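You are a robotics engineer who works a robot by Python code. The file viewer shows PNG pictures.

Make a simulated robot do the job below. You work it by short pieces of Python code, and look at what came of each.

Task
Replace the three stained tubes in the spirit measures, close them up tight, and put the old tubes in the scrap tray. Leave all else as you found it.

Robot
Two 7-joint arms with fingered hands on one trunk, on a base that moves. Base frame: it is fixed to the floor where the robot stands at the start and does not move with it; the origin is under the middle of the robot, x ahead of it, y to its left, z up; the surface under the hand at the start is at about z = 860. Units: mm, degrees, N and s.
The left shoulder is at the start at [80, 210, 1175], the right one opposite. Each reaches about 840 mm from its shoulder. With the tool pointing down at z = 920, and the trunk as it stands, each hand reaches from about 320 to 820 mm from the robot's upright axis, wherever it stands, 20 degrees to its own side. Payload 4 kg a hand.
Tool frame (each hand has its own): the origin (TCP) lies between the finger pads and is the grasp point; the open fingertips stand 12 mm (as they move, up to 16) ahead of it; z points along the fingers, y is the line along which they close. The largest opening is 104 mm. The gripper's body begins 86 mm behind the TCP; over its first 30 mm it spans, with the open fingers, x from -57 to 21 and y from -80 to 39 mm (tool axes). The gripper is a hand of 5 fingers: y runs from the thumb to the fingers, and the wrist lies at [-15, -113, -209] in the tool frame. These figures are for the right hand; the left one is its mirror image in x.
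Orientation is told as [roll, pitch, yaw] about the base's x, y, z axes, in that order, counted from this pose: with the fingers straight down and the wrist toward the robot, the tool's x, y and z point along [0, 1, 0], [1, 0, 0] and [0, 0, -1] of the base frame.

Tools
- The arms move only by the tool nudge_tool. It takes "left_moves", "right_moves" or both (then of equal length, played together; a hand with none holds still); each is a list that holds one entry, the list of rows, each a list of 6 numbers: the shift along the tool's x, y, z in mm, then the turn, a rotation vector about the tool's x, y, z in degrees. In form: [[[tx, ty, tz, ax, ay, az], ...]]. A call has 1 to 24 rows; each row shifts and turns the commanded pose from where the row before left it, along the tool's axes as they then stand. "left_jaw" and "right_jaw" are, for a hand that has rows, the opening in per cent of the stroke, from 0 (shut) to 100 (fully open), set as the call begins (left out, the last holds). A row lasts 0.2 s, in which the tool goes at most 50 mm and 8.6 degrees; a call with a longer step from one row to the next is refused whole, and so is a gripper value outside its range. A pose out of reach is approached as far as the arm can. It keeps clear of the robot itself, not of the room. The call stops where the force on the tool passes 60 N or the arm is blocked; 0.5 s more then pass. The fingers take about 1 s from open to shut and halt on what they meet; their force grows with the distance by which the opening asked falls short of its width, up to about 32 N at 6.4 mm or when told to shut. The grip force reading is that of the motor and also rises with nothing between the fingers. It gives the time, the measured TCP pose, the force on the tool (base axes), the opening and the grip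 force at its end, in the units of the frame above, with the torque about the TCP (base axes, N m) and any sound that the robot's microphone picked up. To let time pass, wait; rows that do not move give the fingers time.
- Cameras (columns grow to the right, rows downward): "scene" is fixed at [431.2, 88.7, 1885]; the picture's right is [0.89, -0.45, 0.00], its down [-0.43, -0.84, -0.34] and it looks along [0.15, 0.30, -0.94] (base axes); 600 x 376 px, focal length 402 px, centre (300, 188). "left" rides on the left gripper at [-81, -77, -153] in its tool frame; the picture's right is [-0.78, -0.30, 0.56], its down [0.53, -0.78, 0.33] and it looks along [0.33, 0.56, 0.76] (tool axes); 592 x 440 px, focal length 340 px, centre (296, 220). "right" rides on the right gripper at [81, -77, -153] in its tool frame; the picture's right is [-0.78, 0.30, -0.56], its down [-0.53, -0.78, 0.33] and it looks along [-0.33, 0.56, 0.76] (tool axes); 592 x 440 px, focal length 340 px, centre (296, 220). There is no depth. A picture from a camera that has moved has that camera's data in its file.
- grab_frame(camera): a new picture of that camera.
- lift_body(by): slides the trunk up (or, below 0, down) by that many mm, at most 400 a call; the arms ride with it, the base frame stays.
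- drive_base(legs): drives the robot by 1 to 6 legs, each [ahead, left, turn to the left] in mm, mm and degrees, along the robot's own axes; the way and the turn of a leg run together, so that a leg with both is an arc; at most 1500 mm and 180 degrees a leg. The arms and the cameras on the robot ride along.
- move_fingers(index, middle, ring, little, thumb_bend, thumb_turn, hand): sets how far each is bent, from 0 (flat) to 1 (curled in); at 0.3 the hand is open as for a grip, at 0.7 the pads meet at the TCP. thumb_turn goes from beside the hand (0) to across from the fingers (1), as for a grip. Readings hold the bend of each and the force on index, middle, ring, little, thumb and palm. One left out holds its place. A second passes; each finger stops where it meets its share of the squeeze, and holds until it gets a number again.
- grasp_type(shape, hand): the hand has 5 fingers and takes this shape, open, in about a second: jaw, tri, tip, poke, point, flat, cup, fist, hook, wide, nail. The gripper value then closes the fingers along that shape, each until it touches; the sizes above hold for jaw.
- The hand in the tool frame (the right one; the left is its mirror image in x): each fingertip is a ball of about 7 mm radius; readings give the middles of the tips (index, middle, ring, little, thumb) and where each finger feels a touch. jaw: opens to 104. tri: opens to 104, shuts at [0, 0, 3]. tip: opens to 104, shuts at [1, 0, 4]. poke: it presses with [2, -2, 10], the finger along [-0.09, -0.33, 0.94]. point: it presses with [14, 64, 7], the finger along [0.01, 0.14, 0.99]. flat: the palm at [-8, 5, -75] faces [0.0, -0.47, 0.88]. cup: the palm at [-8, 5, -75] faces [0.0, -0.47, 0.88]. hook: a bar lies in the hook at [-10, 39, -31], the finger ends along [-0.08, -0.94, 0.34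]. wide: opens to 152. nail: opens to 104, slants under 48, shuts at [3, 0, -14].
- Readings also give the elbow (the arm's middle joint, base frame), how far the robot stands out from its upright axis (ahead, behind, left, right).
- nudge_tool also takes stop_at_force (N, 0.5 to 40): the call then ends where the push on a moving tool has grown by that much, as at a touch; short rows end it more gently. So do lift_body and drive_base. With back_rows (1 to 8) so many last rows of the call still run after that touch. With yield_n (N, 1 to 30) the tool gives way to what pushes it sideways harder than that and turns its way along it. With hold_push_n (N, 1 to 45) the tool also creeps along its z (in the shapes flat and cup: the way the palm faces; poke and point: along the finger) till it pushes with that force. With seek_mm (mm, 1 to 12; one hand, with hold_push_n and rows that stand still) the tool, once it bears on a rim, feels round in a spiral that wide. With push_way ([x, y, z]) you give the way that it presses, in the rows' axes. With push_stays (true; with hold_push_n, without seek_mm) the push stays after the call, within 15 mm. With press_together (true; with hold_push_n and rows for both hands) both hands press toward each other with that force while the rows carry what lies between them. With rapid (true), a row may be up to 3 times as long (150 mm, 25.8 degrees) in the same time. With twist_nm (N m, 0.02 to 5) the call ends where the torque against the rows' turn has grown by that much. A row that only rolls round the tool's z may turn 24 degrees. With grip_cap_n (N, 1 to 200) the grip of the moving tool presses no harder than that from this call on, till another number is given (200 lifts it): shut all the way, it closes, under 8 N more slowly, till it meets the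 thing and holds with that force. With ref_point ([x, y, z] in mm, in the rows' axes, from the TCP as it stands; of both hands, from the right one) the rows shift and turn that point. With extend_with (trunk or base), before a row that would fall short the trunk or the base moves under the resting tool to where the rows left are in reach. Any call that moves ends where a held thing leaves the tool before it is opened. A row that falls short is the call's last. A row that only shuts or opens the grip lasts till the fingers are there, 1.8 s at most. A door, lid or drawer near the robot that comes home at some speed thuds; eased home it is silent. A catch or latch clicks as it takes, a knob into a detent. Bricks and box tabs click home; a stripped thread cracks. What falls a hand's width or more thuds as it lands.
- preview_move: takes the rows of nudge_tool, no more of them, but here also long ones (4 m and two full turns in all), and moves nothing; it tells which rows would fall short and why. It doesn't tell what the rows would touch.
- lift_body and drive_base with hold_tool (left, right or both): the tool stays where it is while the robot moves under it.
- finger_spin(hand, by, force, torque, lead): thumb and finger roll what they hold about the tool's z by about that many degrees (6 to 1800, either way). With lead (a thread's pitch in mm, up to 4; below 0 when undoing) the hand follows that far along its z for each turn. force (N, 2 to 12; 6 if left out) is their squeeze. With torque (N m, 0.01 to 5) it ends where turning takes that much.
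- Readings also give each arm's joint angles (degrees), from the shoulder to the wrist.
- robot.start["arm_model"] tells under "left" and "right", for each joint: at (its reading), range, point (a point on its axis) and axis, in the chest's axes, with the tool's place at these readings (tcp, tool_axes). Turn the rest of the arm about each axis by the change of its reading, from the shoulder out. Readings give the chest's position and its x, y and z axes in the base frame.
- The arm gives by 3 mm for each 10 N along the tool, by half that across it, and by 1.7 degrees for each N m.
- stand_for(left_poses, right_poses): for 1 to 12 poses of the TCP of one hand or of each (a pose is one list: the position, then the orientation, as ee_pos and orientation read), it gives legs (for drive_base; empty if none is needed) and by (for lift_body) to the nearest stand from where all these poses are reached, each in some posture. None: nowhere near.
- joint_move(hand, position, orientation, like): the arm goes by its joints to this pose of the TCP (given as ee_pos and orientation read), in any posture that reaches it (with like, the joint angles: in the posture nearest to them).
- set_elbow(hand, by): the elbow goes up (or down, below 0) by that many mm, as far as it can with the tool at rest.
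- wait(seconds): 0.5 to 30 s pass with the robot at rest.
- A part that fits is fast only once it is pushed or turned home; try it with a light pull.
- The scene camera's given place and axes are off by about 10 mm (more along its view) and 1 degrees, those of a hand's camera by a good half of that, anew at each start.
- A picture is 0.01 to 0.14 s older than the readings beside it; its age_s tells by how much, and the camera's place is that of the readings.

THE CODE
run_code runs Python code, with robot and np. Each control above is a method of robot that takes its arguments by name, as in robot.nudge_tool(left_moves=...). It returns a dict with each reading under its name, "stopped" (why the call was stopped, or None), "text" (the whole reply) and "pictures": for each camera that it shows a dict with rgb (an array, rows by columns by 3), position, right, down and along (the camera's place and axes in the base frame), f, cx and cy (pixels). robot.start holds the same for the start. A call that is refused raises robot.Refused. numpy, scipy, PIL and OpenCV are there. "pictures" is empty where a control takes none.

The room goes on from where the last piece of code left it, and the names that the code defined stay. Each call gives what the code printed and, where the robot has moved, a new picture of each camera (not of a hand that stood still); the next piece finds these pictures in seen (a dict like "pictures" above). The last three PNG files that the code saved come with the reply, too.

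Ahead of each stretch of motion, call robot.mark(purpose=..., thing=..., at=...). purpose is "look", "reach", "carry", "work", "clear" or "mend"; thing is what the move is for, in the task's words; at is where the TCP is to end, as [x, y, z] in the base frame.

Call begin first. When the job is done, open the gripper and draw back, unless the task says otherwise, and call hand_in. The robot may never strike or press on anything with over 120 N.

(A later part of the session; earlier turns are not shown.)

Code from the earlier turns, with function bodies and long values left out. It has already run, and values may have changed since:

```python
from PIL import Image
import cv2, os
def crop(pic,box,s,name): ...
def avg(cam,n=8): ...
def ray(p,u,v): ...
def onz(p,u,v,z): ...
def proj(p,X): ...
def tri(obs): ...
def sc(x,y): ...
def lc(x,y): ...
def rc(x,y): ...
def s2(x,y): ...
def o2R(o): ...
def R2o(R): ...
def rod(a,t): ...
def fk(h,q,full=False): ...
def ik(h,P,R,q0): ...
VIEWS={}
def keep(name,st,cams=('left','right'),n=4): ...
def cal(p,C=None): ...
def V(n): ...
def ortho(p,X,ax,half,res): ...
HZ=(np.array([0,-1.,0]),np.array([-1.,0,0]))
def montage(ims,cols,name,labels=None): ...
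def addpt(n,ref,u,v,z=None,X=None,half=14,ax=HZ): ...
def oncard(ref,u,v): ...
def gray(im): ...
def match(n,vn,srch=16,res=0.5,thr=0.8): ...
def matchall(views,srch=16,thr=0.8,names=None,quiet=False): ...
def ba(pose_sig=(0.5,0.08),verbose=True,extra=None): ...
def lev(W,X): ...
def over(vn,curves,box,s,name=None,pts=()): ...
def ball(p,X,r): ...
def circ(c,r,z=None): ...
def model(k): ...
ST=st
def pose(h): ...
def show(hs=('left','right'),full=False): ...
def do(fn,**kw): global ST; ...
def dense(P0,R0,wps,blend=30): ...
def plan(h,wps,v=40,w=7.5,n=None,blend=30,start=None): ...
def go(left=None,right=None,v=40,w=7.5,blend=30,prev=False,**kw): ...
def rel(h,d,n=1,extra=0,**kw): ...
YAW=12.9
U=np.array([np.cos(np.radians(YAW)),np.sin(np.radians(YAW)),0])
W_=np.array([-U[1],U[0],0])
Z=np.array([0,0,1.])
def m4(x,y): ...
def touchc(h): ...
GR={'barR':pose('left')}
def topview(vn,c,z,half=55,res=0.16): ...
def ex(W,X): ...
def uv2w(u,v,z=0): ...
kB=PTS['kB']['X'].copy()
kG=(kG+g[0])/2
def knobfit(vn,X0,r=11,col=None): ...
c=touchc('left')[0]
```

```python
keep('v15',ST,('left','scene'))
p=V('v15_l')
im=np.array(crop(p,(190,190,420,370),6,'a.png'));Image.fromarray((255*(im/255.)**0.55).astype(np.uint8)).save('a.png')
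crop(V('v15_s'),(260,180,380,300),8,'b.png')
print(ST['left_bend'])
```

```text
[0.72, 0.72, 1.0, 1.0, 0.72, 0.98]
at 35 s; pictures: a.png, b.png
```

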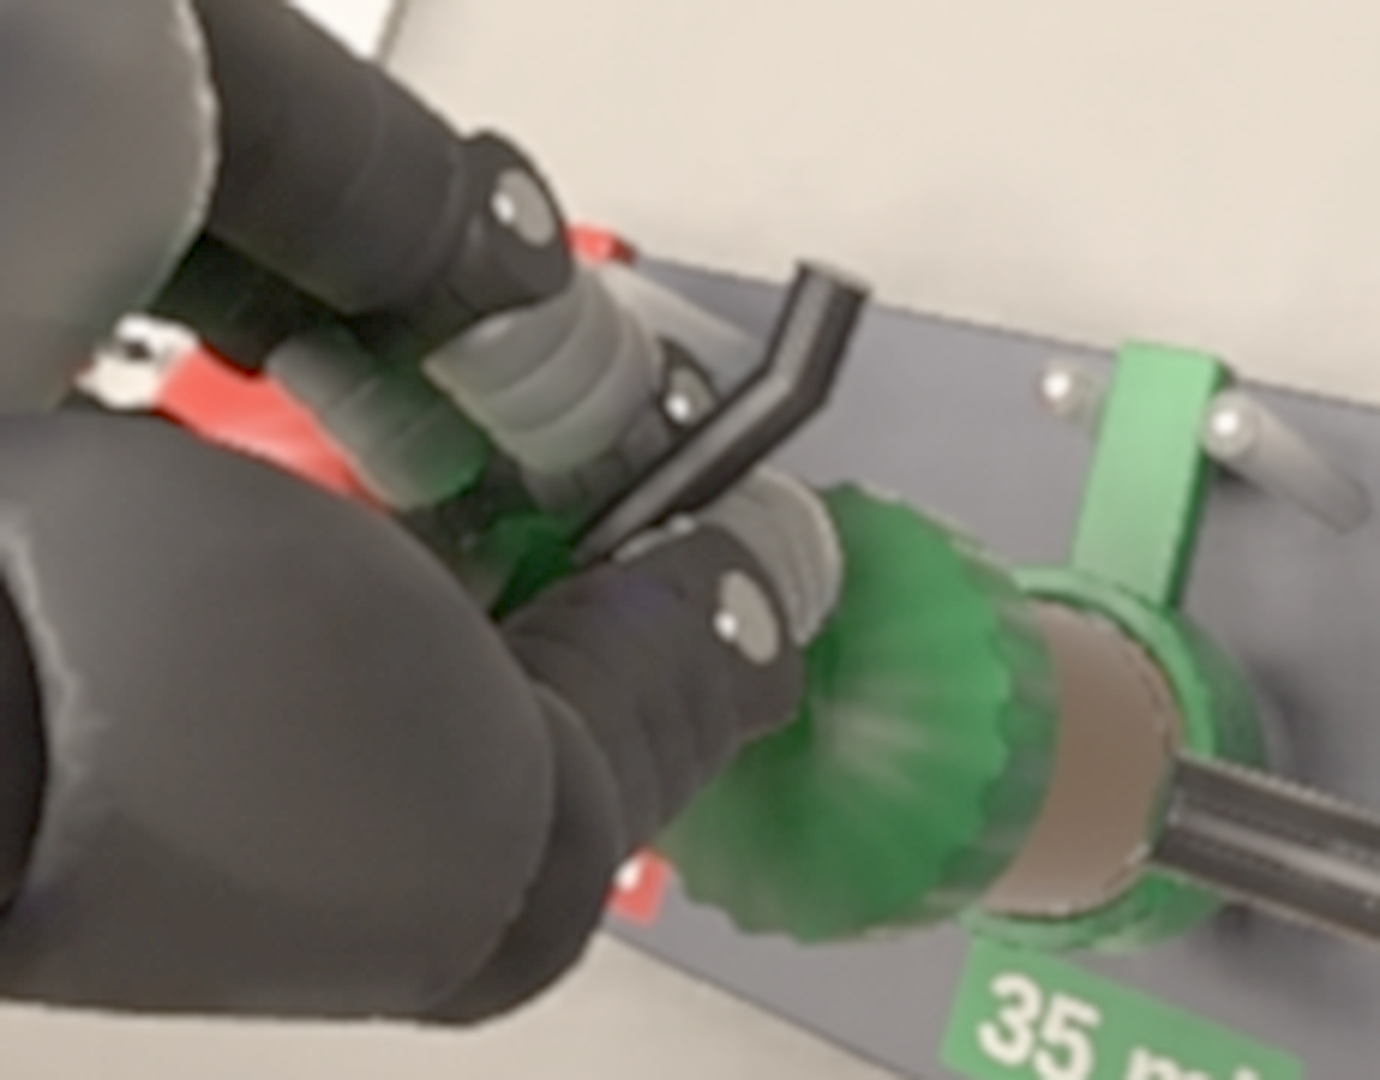

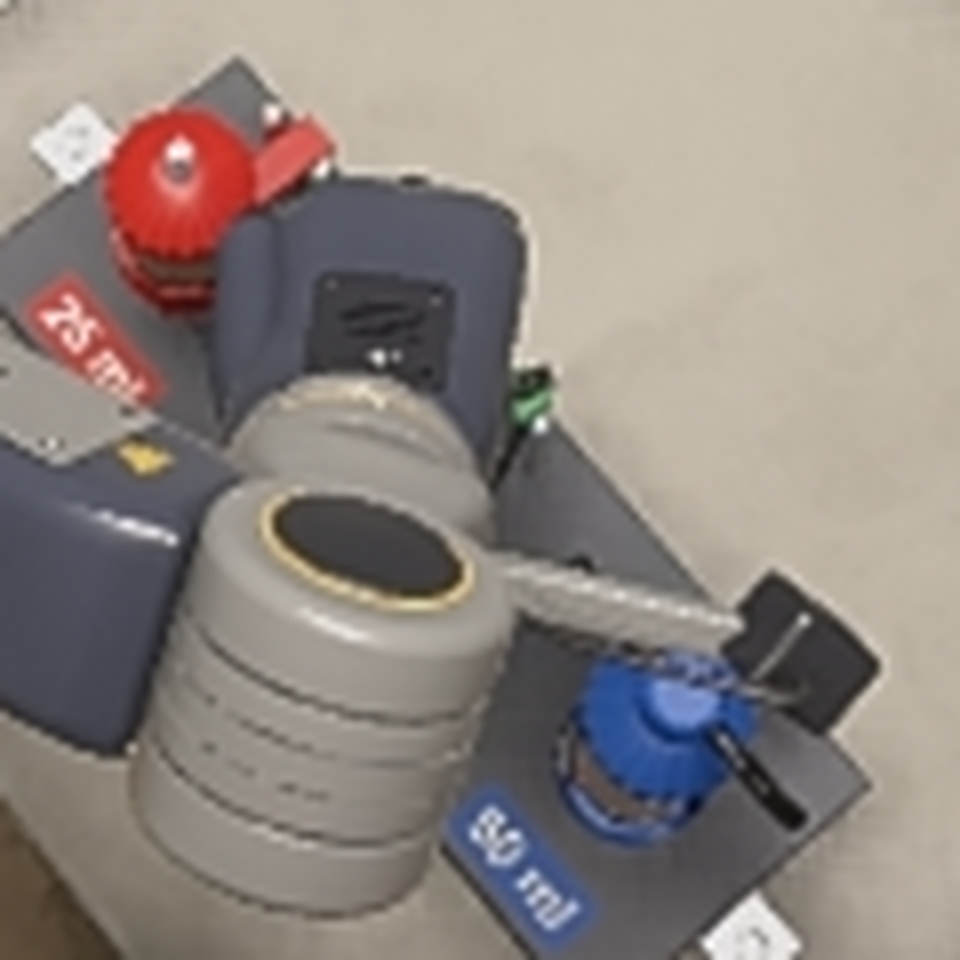

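```python
e=tri([(V('v0_l'),280+637/4.5,186/4.5),(V('v3_l'),*m4(1348,-68)),(V('v0_s'),*sc(680,606)[1:])][::2]);print(e)
eL=tri([(V('v0_l'),280+320/4.5,516/4.5),(V('v3_l'),*m4(682,320)),(V('v2_l'),420+775/6,50+273/6)]);print('endL',eL,[(eL[0]-kG)@a for a in (U,W_,Z)])
bL=tri([(V('v0_l'),280+358/4.5,502/4.5),(V('v3_l'),*m4(742,308)),(V('v2_l'),420+835/6,50+255/6)]);print('bendL',bL,[(bL[0]-kG)@a for a in (U,W_,Z)])
p=V('v15_l');P,R=p['P'],p['R']
for n,(x,y) in dict(end=(835,275),bend=(795,388),root=(580,555)).items():
    o,d=ray(p,190+x/6,190+y/6)
    print(n,[(R.T@(o+d*s-P)).round().tolist() for s in (140,150,160,170,180,190)])
im=over(p,[circ(kG,22.5,kG[2]-34),circ(kG,22.5,kG[2]-46),circ(kG,23,926),circ(kG,3,kG[2]-5)]+[ball(p,P+R@np.array(t),6) for t in ST['left_fingertips']],(190,190,420,370),6,pts=[P+R@np.array(t) for t in ([-8.9,9.1,-17.2],[10.3,-2.2,-2.8],[-2.8,-10.3,-17.8])])
Image.fromarray((255*(im/255.)**0.55).astype(np.uint8)).save('a.png')
```

```text
(array([ 571.6,  230.6, 1020.3]), [0.6, 0.6])
endL (array([ 552.5,  313.5, 1020.4]), [0.7, 0.2, 0.7]) [np.float64(-0.6330063072829585), np.float64(42.797455447554704), np.float64(2.5514560285306516)]
bendL (array([ 552.6,  306. , 1017.4]), [0.4, 0.1, 0.3]) [np.float64(-2.2099060579459504), np.float64(35.464421479519444), np.float64(-0.44854397146934843)]
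end [[-42.0, -3.0, -40.0], [-39.0, 1.0, -32.0], [-36.0, 6.0, -24.0], [-33.0, 11.0, -16.0], [-30.0, 16.0, -7.0], [-27.0, 21.0, 1.0]]
bend [[-35.0, -9.0, -40.0], [-32.0, -4.0, -31.0], [-29.0, 0.0, -23.0], [-26.0, 5.0, -15.0], [-22.0, 9.0, -6.0], [-19.0, 14.0, 2.0]]
root [[-19.0, -14.0, -45.0], [-14.0, -10.0, -37.0], [-10.0, -6.0, -29.0], [-5.0, -1.0, -21.0], [-1.0, 3.0, -13.0], [4.0, 7.0, -5.0]]
at 35 s; pictures: a.png
```

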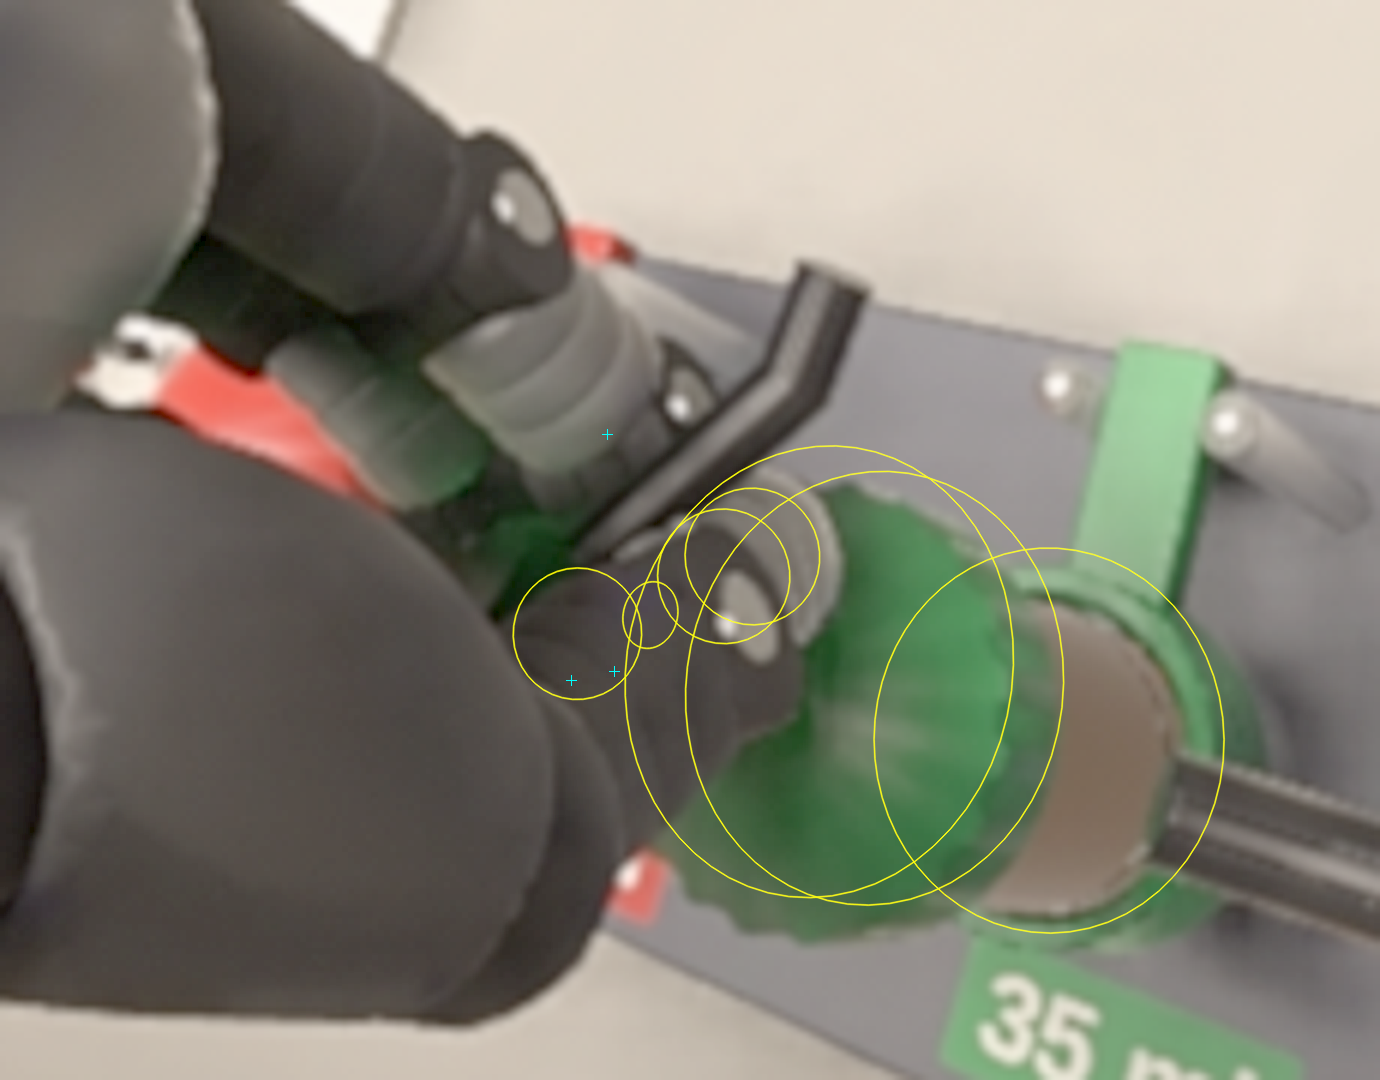

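```python
robot.mark(purpose='mend',thing='push bar of the 35 ml measure',at=[563,271,1030])
rel('left',[0,0,18],n=5,stop_at_force=5);show(('left',),True)
keep('v16',ST,('left',))
p=V('v16_l')
im=over(p,[circ(kG,22.5,kG[2]-34),circ(kG,22.5,kG[2]-46),circ(kG,23,926),circ(kG,3,kG[2]-5)],(190,190,420,370),6)
Image.fromarray((255*(im/255.)**0.55).astype(np.uint8)).save('a.png')
```

```text
t 35.8 stopped: stopped in row 4 (left hand): the held thing left the tool; the commanded pose is now the measured one
  left [562.2, 272.4, 1020.1] [-0.1, 0.1, 55.9] F [0.3, 0.3, 0.1] M [-0.04, -0.01, 0.01] gap 0.1 grip 30.2 [0.1, 0.0, 0.0, 0.1, 0.0, 0.0]
   tips [[-8.3, 1.0, 2.6], [10.4, -5.6, -4.0], [24.9, -4.2, -65.4], [36.9, -5.2, -70.0], [-0.1, 5.9, -3.7]] q [23.8, 71.3, -78.5, 98.9, 35.2, -115.3, 101.4] elb [347.4, 442.9, 1153.9]
   > left joints allow a turn about the tool's z of: [250.0, -80.0]
   > heard: thud
   > stopped in row 4 (left hand): the held thing left the tool; the commanded pose is now the measured one
at 36 s; pictures: scene, left, a.png
```

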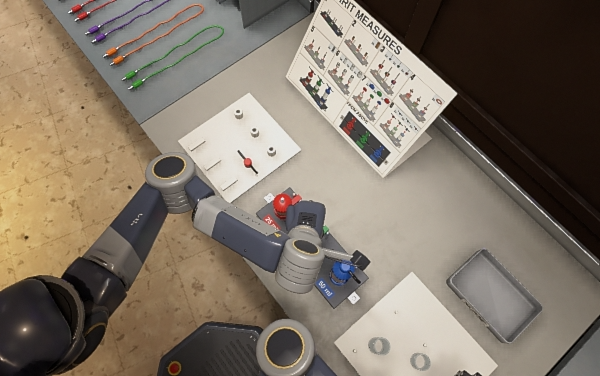

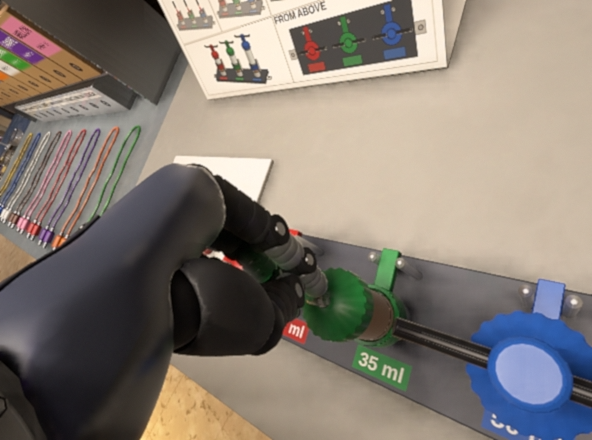

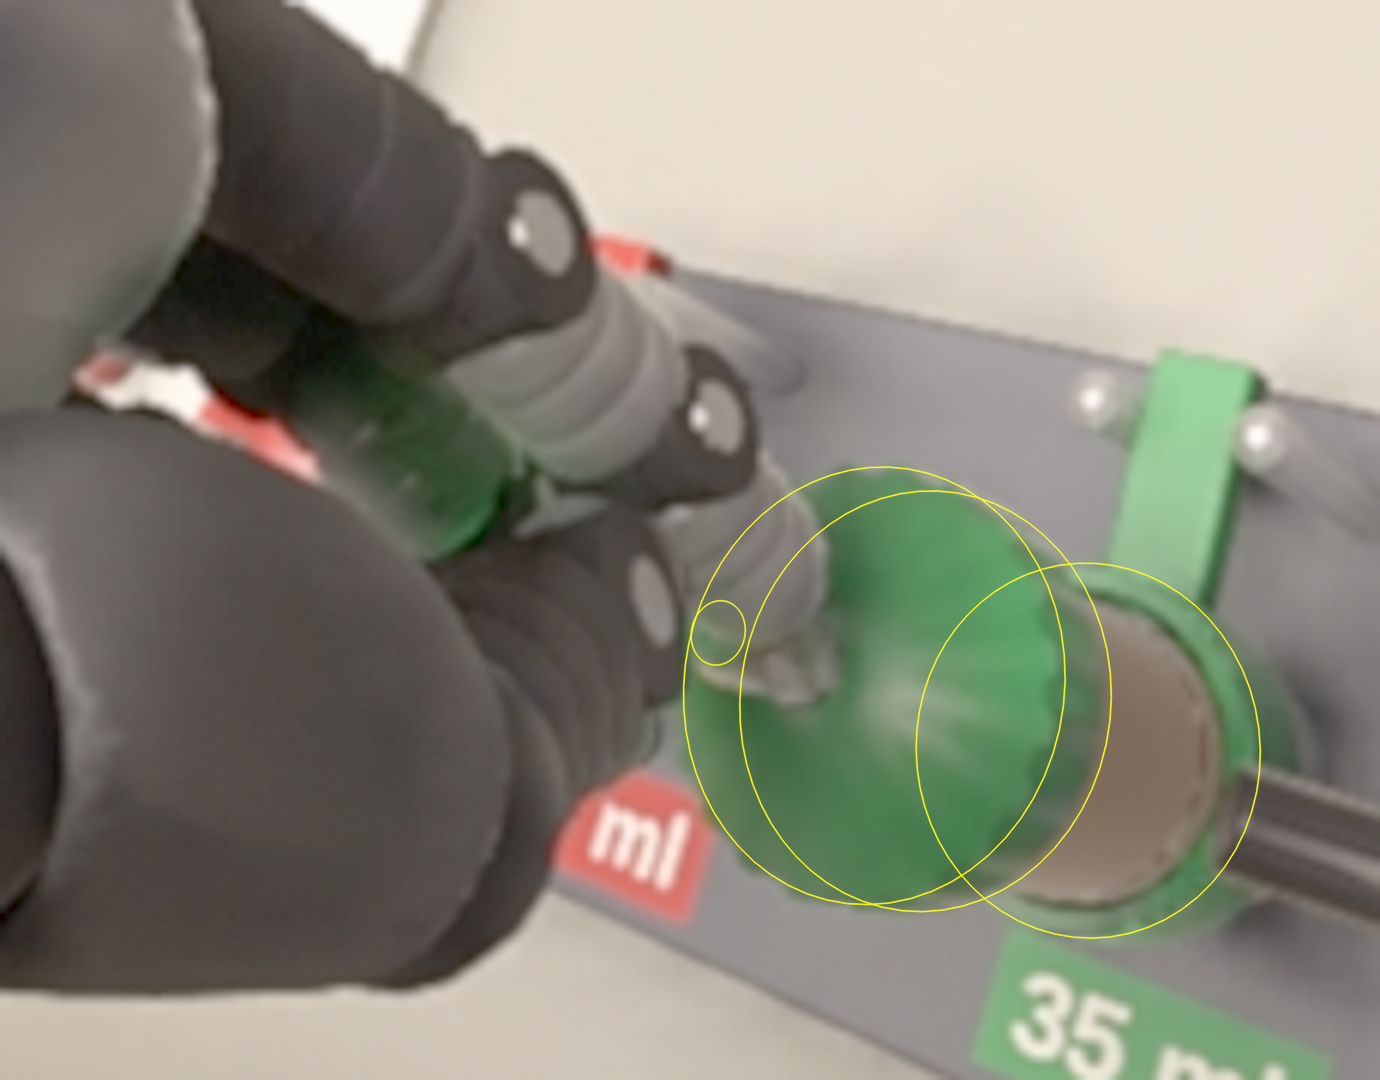

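```python
keep('v16',ST,('scene','right'))
a=VIEWS['v16_s']['rgb'].astype(float);b=VIEWS['v15_s']['rgb'].astype(float)
d=np.abs(cv2.GaussianBlur(a-b,(0,0),0.7)).max(2)
Image.fromarray(np.clip(d*5,0,255).astype(np.uint8)).resize((1200,752)).save('a.png')
crop(VIEWS['v16_s'],(0,0,600,376),2.5,'b.png')
crop(VIEWS['v16_r'],(0,0,592,440),1.5,'c.png')
```

```text
at 37 s; pictures: a.png, b.png, c.png
```

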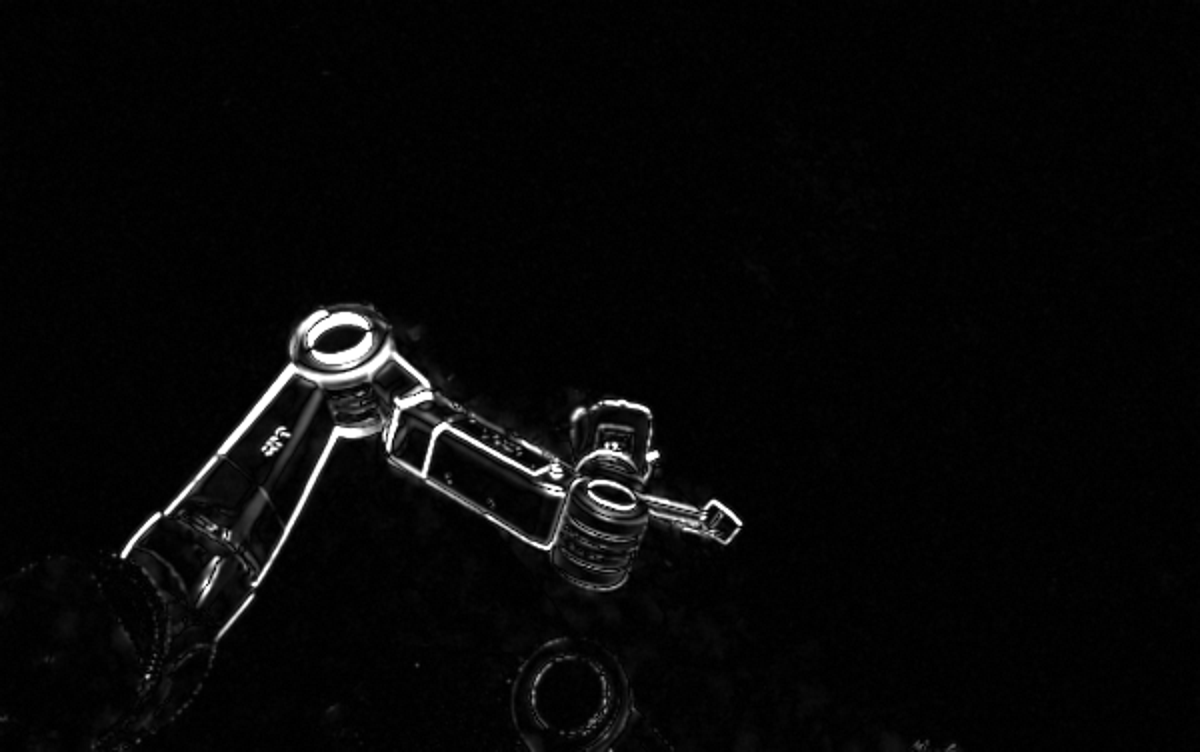

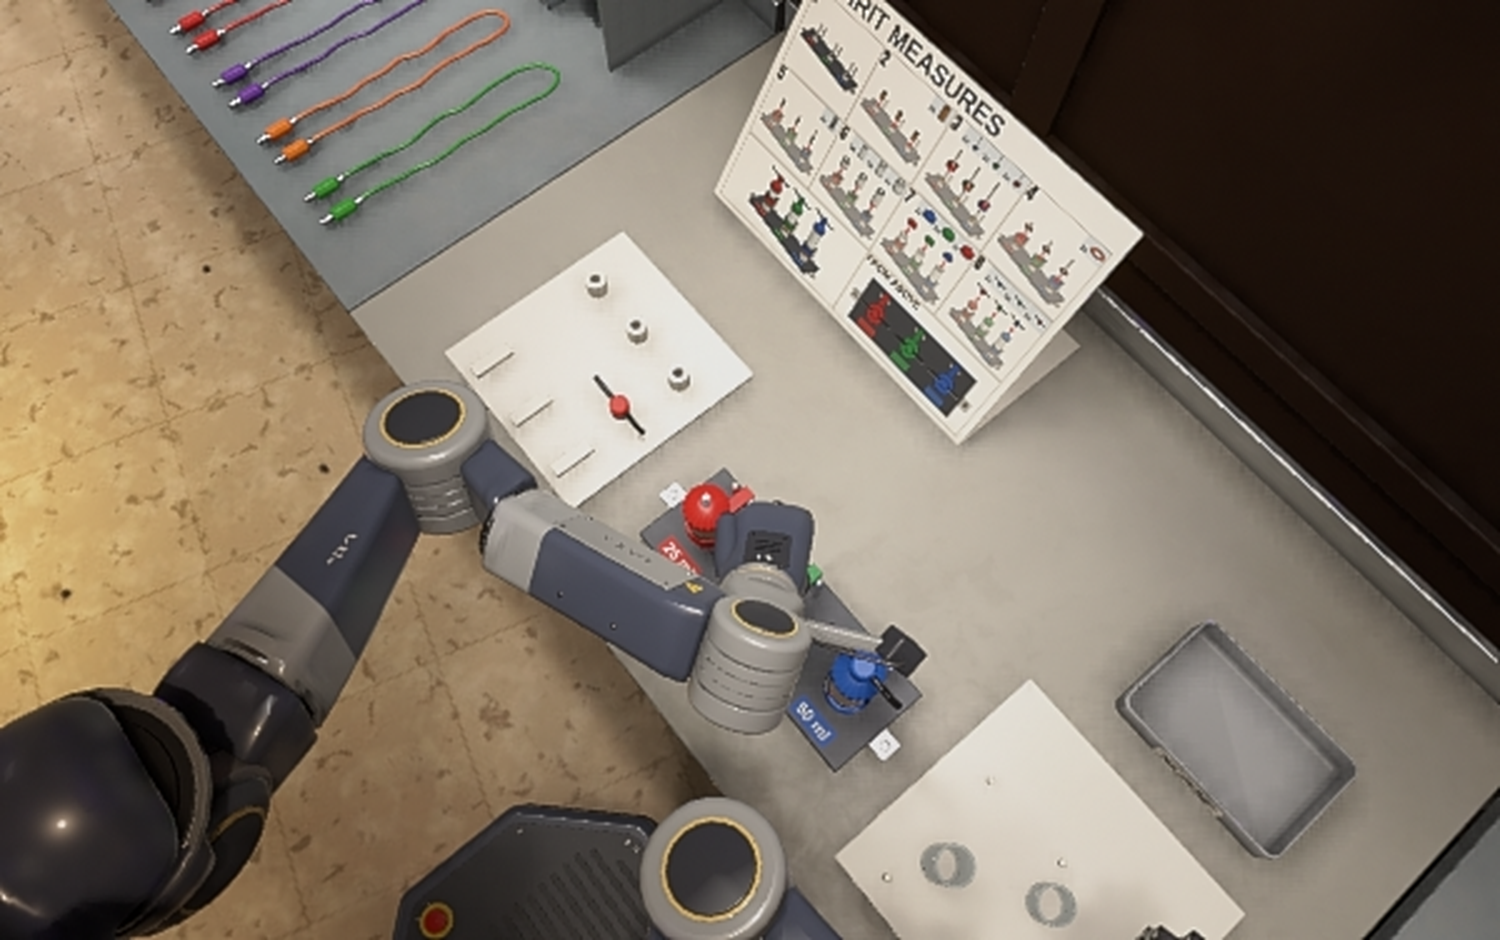

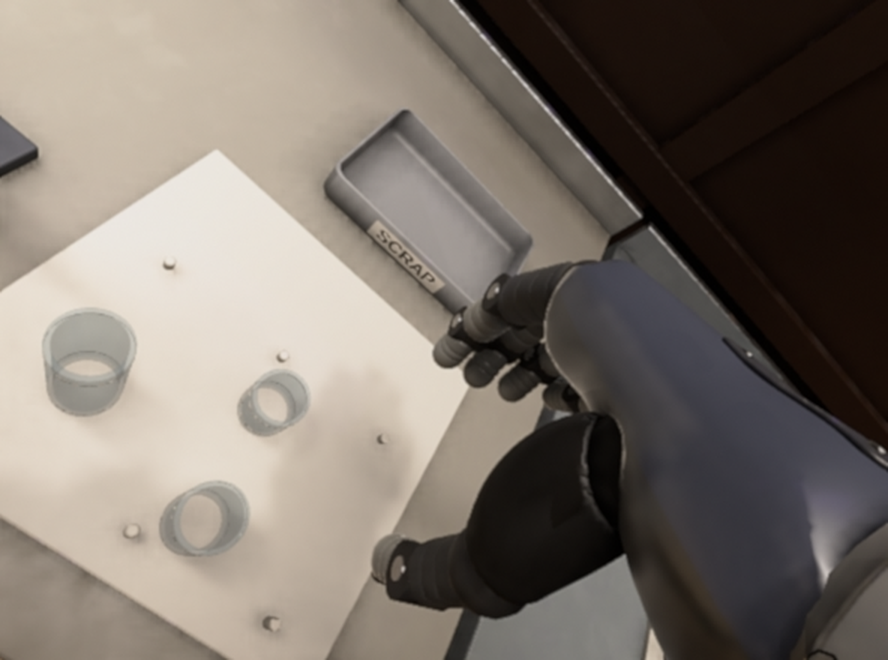

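```python
robot.mark(purpose='look',thing='fallen push bar of the 35 ml measure',at=[470,440,1120])
P,R=pose('left')
go(left=[(P+Z*50,50),(np.array([470,440,1120]),YAW)],v=38,left_jaw=45,grip_cap_n=12);show(('left',))
keep('v17',ST,('scene','left'))
crop(VIEWS['v17_s'],(0,0,600,376),2.5,'b.png');crop(VIEWS['v17_l'],(0,0,592,440),2,'c.png')
```

```text
t 38.8 stopped: None
  left [470.6, 440.3, 1120.9] [-0.3, -0.3, 13.0] F [0.7, 0.1, -0.4] M [0.01, 0.02, 0.0] gap 45.9 grip 0.1 [0.0, 0.0, 0.1, 0.1, 0.0, 0.0]
   > left joints allow a turn about the tool's z of: [130.0, -70.0]
at 39 s; pictures: scene, left, b.png, c.png
```

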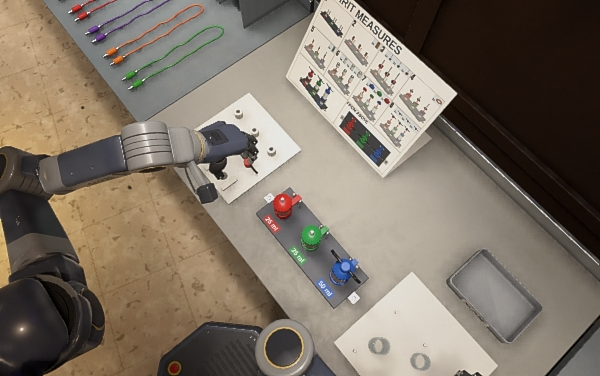

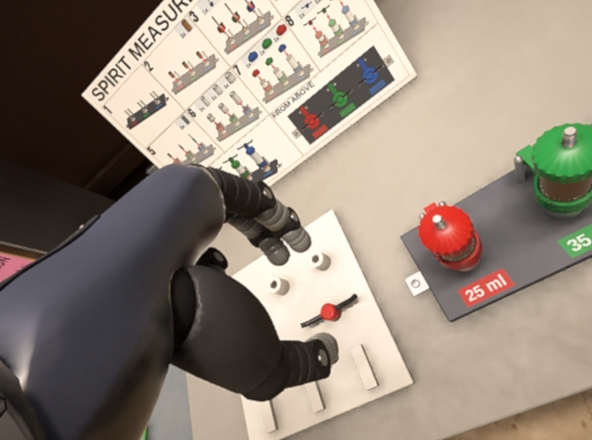

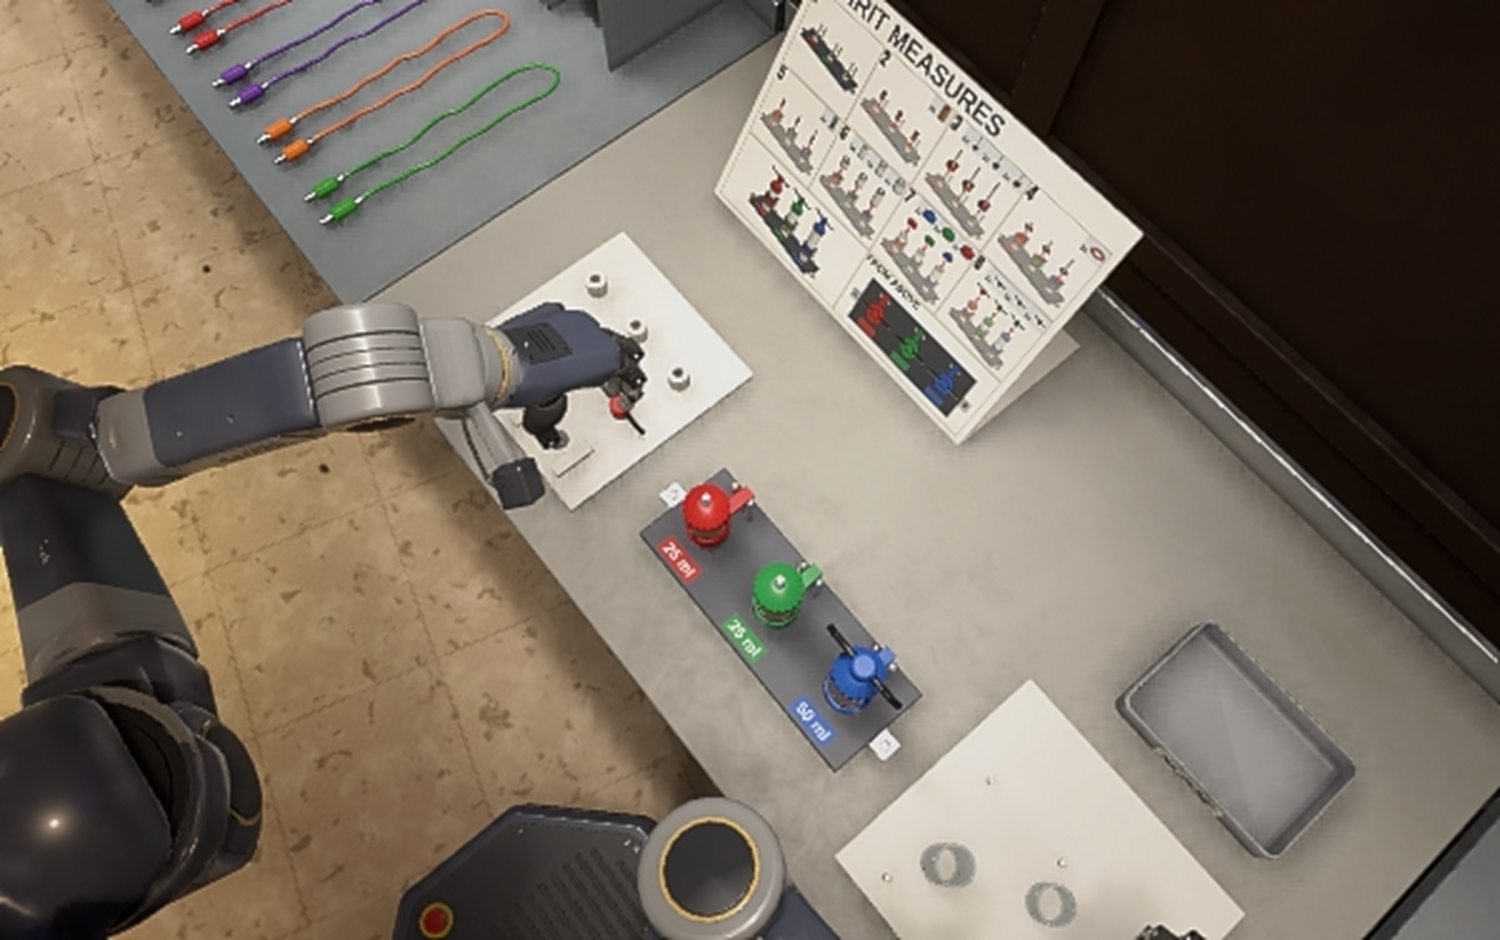

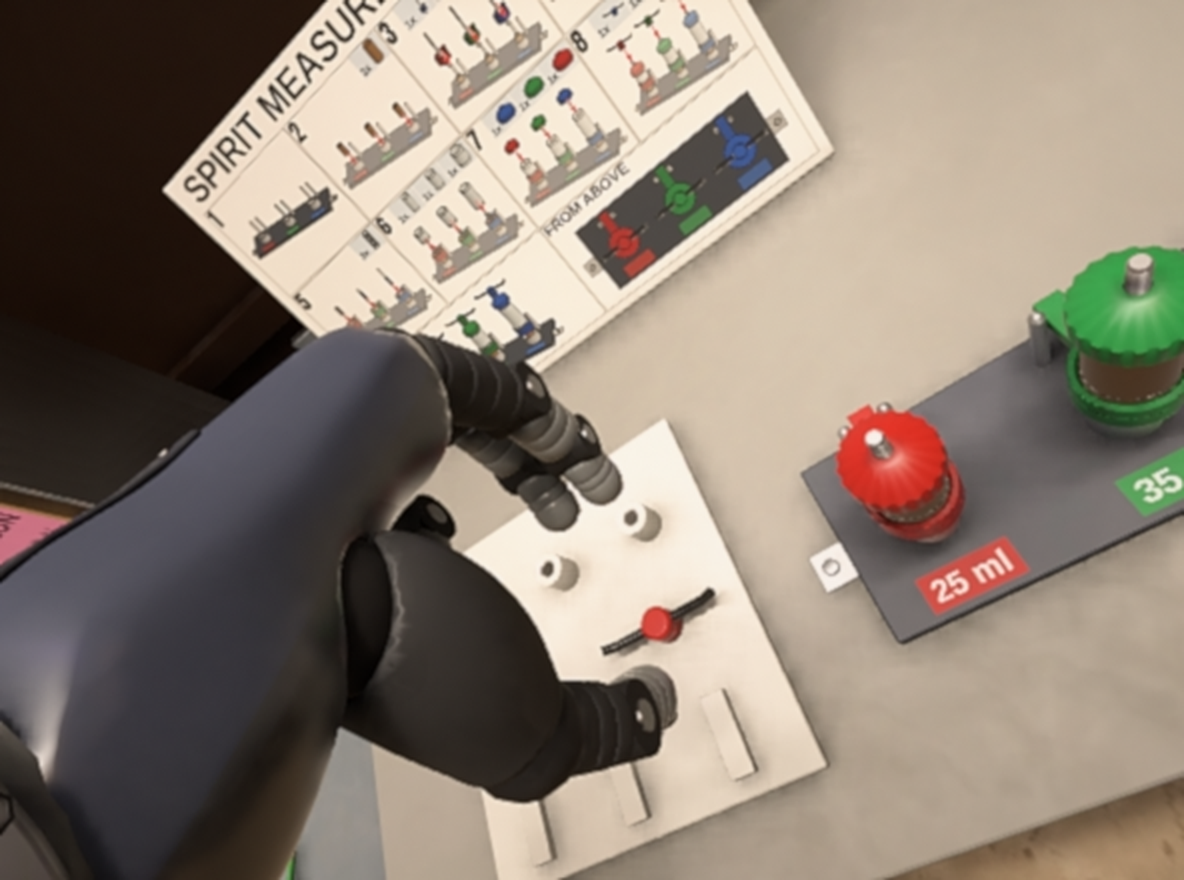

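```python
def greenmap(im):
    f=im.astype(float);return np.clip((f[...,1]-np.maximum(f[...,0],f[...,2]))*20,0,255).astype(np.uint8)
ims=[]
for v in ('v2_s','v16_s','v17_s'):
    g=greenmap(VIEWS[v]['rgb']);ims.append(np.dstack([g,g,g]))
a=VIEWS['v17_s']['rgb'].astype(float)
d=np.min([np.abs(cv2.GaussianBlur(a-VIEWS[v]['rgb'],(0,0),0.7)).max(2) for v in ('v0_s','v2_s','v15_s')],0)
g=np.clip(d*6,0,255).astype(np.uint8);ims.append(np.dstack([g,g,g]))
montage(ims,2,'a.png')
im=np.array(crop(VIEWS['v17_s'],(0,150,340,376),4,'b.png'));Image.fromarray((255*(im/255.)**0.6).astype(np.uint8)).save('b.png')
im=np.array(crop(VIEWS['v17_s'],(200,0,600,200),3.5,'c.png'));Image.fromarray((255*(im/255.)**0.6).astype(np.uint8)).save('c.png')
p=V('v17_s')
for uv in [(0,0),(0,376),(150,376),(100,0),(150,130),(270,310),(60,300)]: print(uv,onz(p,*uv,0).round())
```

```text
(0, 0) [-314. 2585.    0.]
(0, 376) [-747.  515.    0.]
(150, 376) [-184.  234.    0.]
(100, 0) [ 222. 2324.   -0.]
(150, 130) [ 201. 1351.    0.]
(270, 310) [381. 251.   0.]
(60, 300) [-442.  709.    0.]
at 39 s; pictures: a.png, b.png, c.png
```

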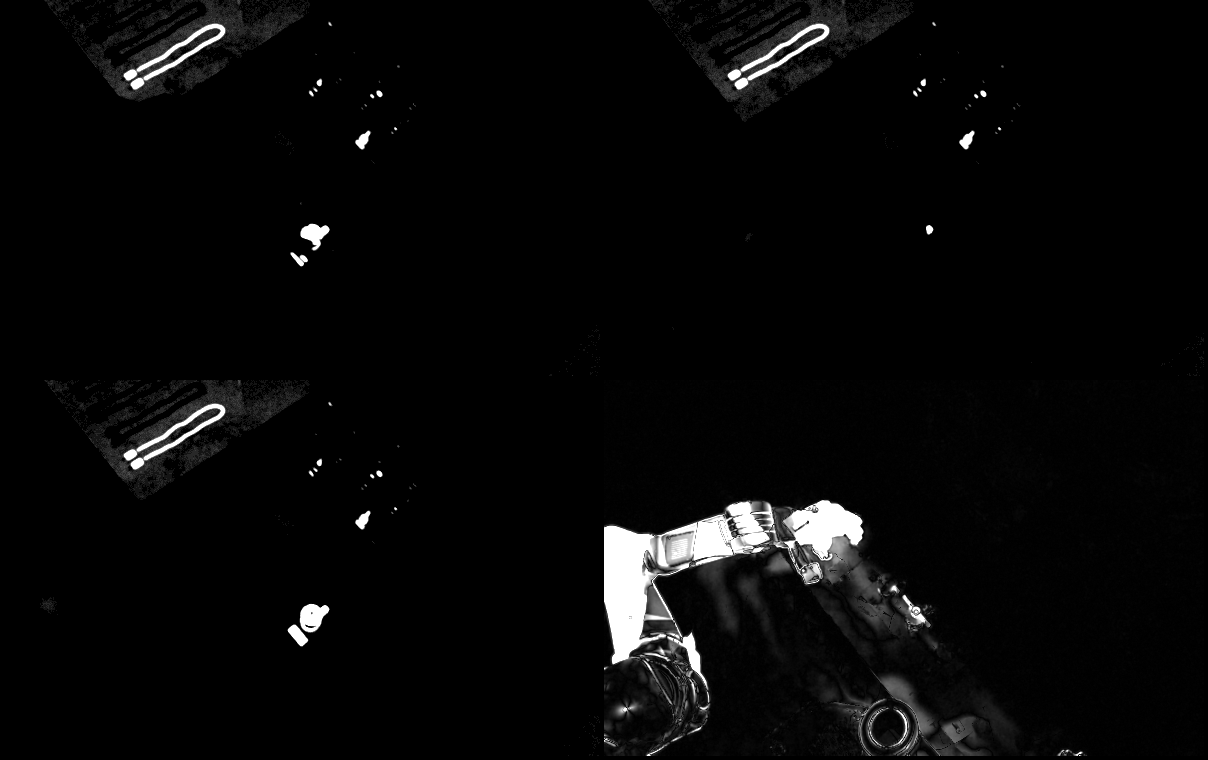

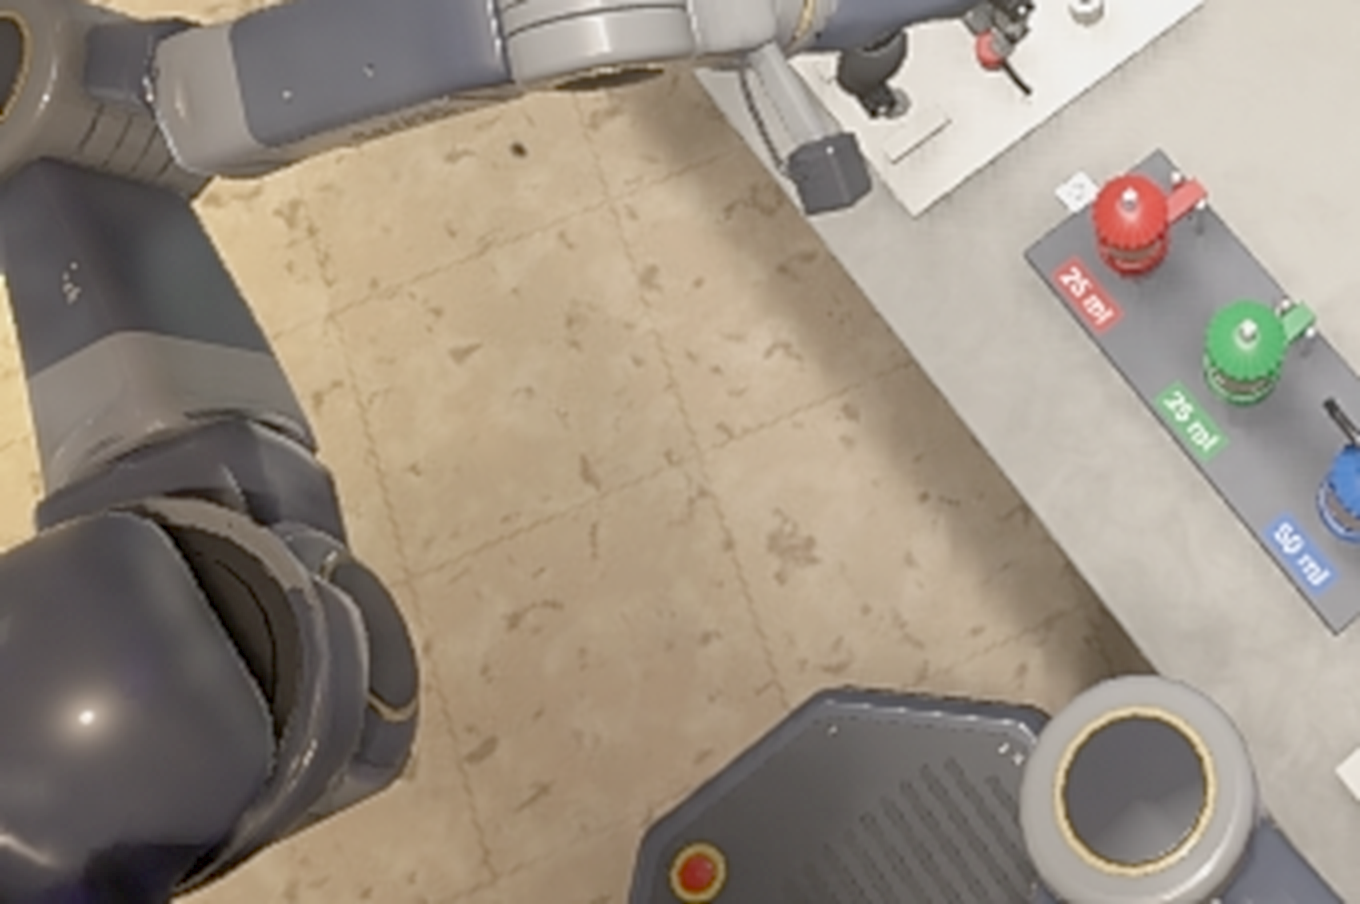

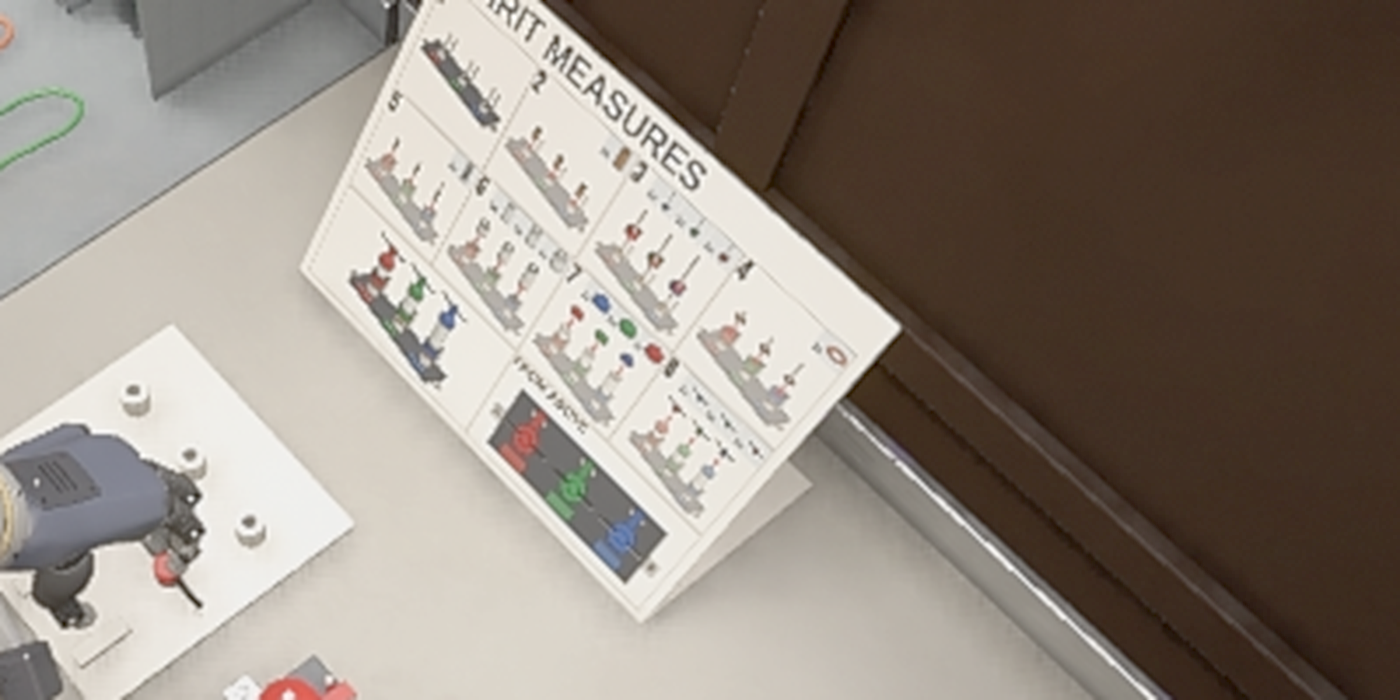

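```python
robot.mark(purpose='look',thing='fallen push bar of the 35 ml measure',at=[150,680,1080])
Lw=[(np.array([330,620,1110]),60),(np.array([130,700,1080]),120)]
go(left=Lw,prev=True)
go(left=Lw,v=45,w=8);show(('left',),True)
keep('v18',ST,('scene','left'))
crop(VIEWS['v18_l'],(0,0,592,440),2.4,'c.png')
```

```text
16 left hand would fall short: row 15 (row 15: joint 1, 6 at its end (1 is at the shoulder); short by 20.0 mm and 6.0 degrees; another posture of the arm reaches the last pose; with extend_with the robot looks for a place from which the rows are in reach)
left fingertips at the last pose, as now bent (base frame): [[122.0, 731.0, 1078.0], [108.0, 723.0, 1078.0], [112.0, 682.0, 1137.0], [103.0, 675.0, 1144.0], [146.0, 674.0, 1079.0]]
t 42.2 stopped: None
  left [159.3, 691.8, 1085.6] [0.0, -0.7, 111.7] F [0.2, 0.0, -0.3] M [-0.01, 0.02, 0.02] gap 45.9 grip 0.1 [0.1, 0.0, 0.1, 0.1, 0.1, 0.0]
   tips [[-8.0, 29.4, 4.0], [7.4, 30.2, 3.4], [25.3, -7.5, -54.9], [35.4, -9.3, -62.2], [0.0, -31.1, 3.4]] q [106.7, 58.5, -51.0, 107.1, 21.4, -115.3, 53.8] elb [-1.9, 471.3, 1087.8]
   > left hand out of reach, approached as far as the arm can: row 14 (row 14: joint 1, 6 at its end (1 is at the shoulder); short by 22.0 mm and 6.0 degrees)
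   > left joints allow a turn about the tool's z of: [120.0, 0.0]
at 42 s; pictures: scene, left, c.png
```

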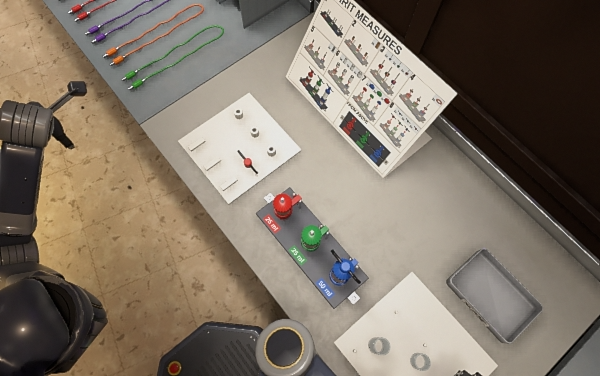

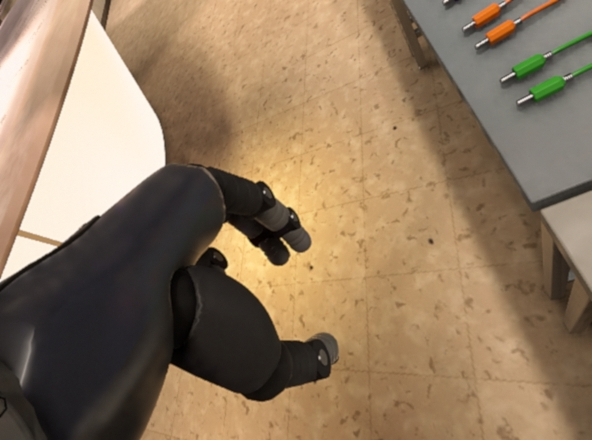

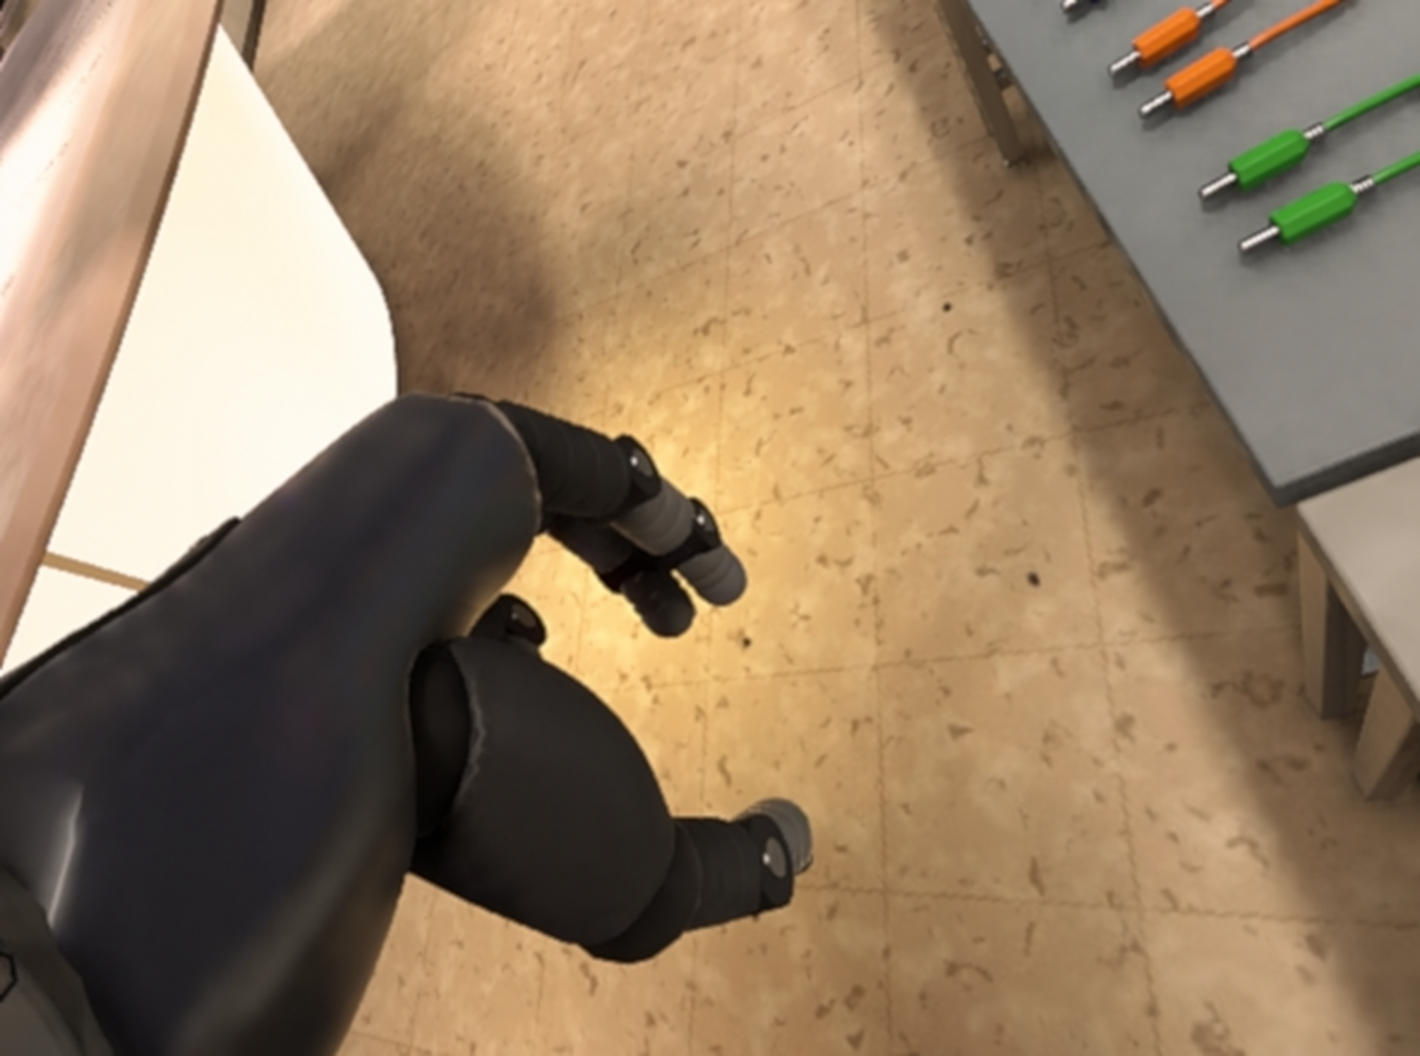

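```python
def floor(vn,z=0,c=(0,500),half=1500,res=4.2):
    p=V(vn);g=np.arange(-half,half+1e-6,res)
    G=np.array([c[0],c[1],z])[None,None]+g[None,:,None]*HZ[0]+g[:,None,None]*HZ[1]
    uv=proj(p,G).astype(np.float32);uv[((G-p['position'])@p['along'])<1]=-10
    im=cv2.remap(p['rgb'],uv[...,0]-0.5,uv[...,1]-0.5,cv2.INTER_CUBIC,borderValue=0)
    im=(255*(im/255.)**0.7).astype(np.uint8)
    for x in range(-1500,2001,500):
        for y in range(-1500,2001,500):
            px=(int((c[1]+half-y)/res),int((c[0]+half-x)/res));cv2.drawMarker(im,px,(0,255,255),cv2.MARKER_CROSS,6,1)
            cv2.putText(im,f'{x},{y}',(px[0]+2,px[1]-2),0,0.3,(0,255,255),1)
    return im
montage([floor('v18_l'),floor('v18_s'),floor('v16_s'),floor('v17_l')],2,'a.png')
crop(VIEWS['v18_s'],(0,0,600,376),2.5,'b.png')
```

```text
at 42 s; pictures: a.png, b.png
```

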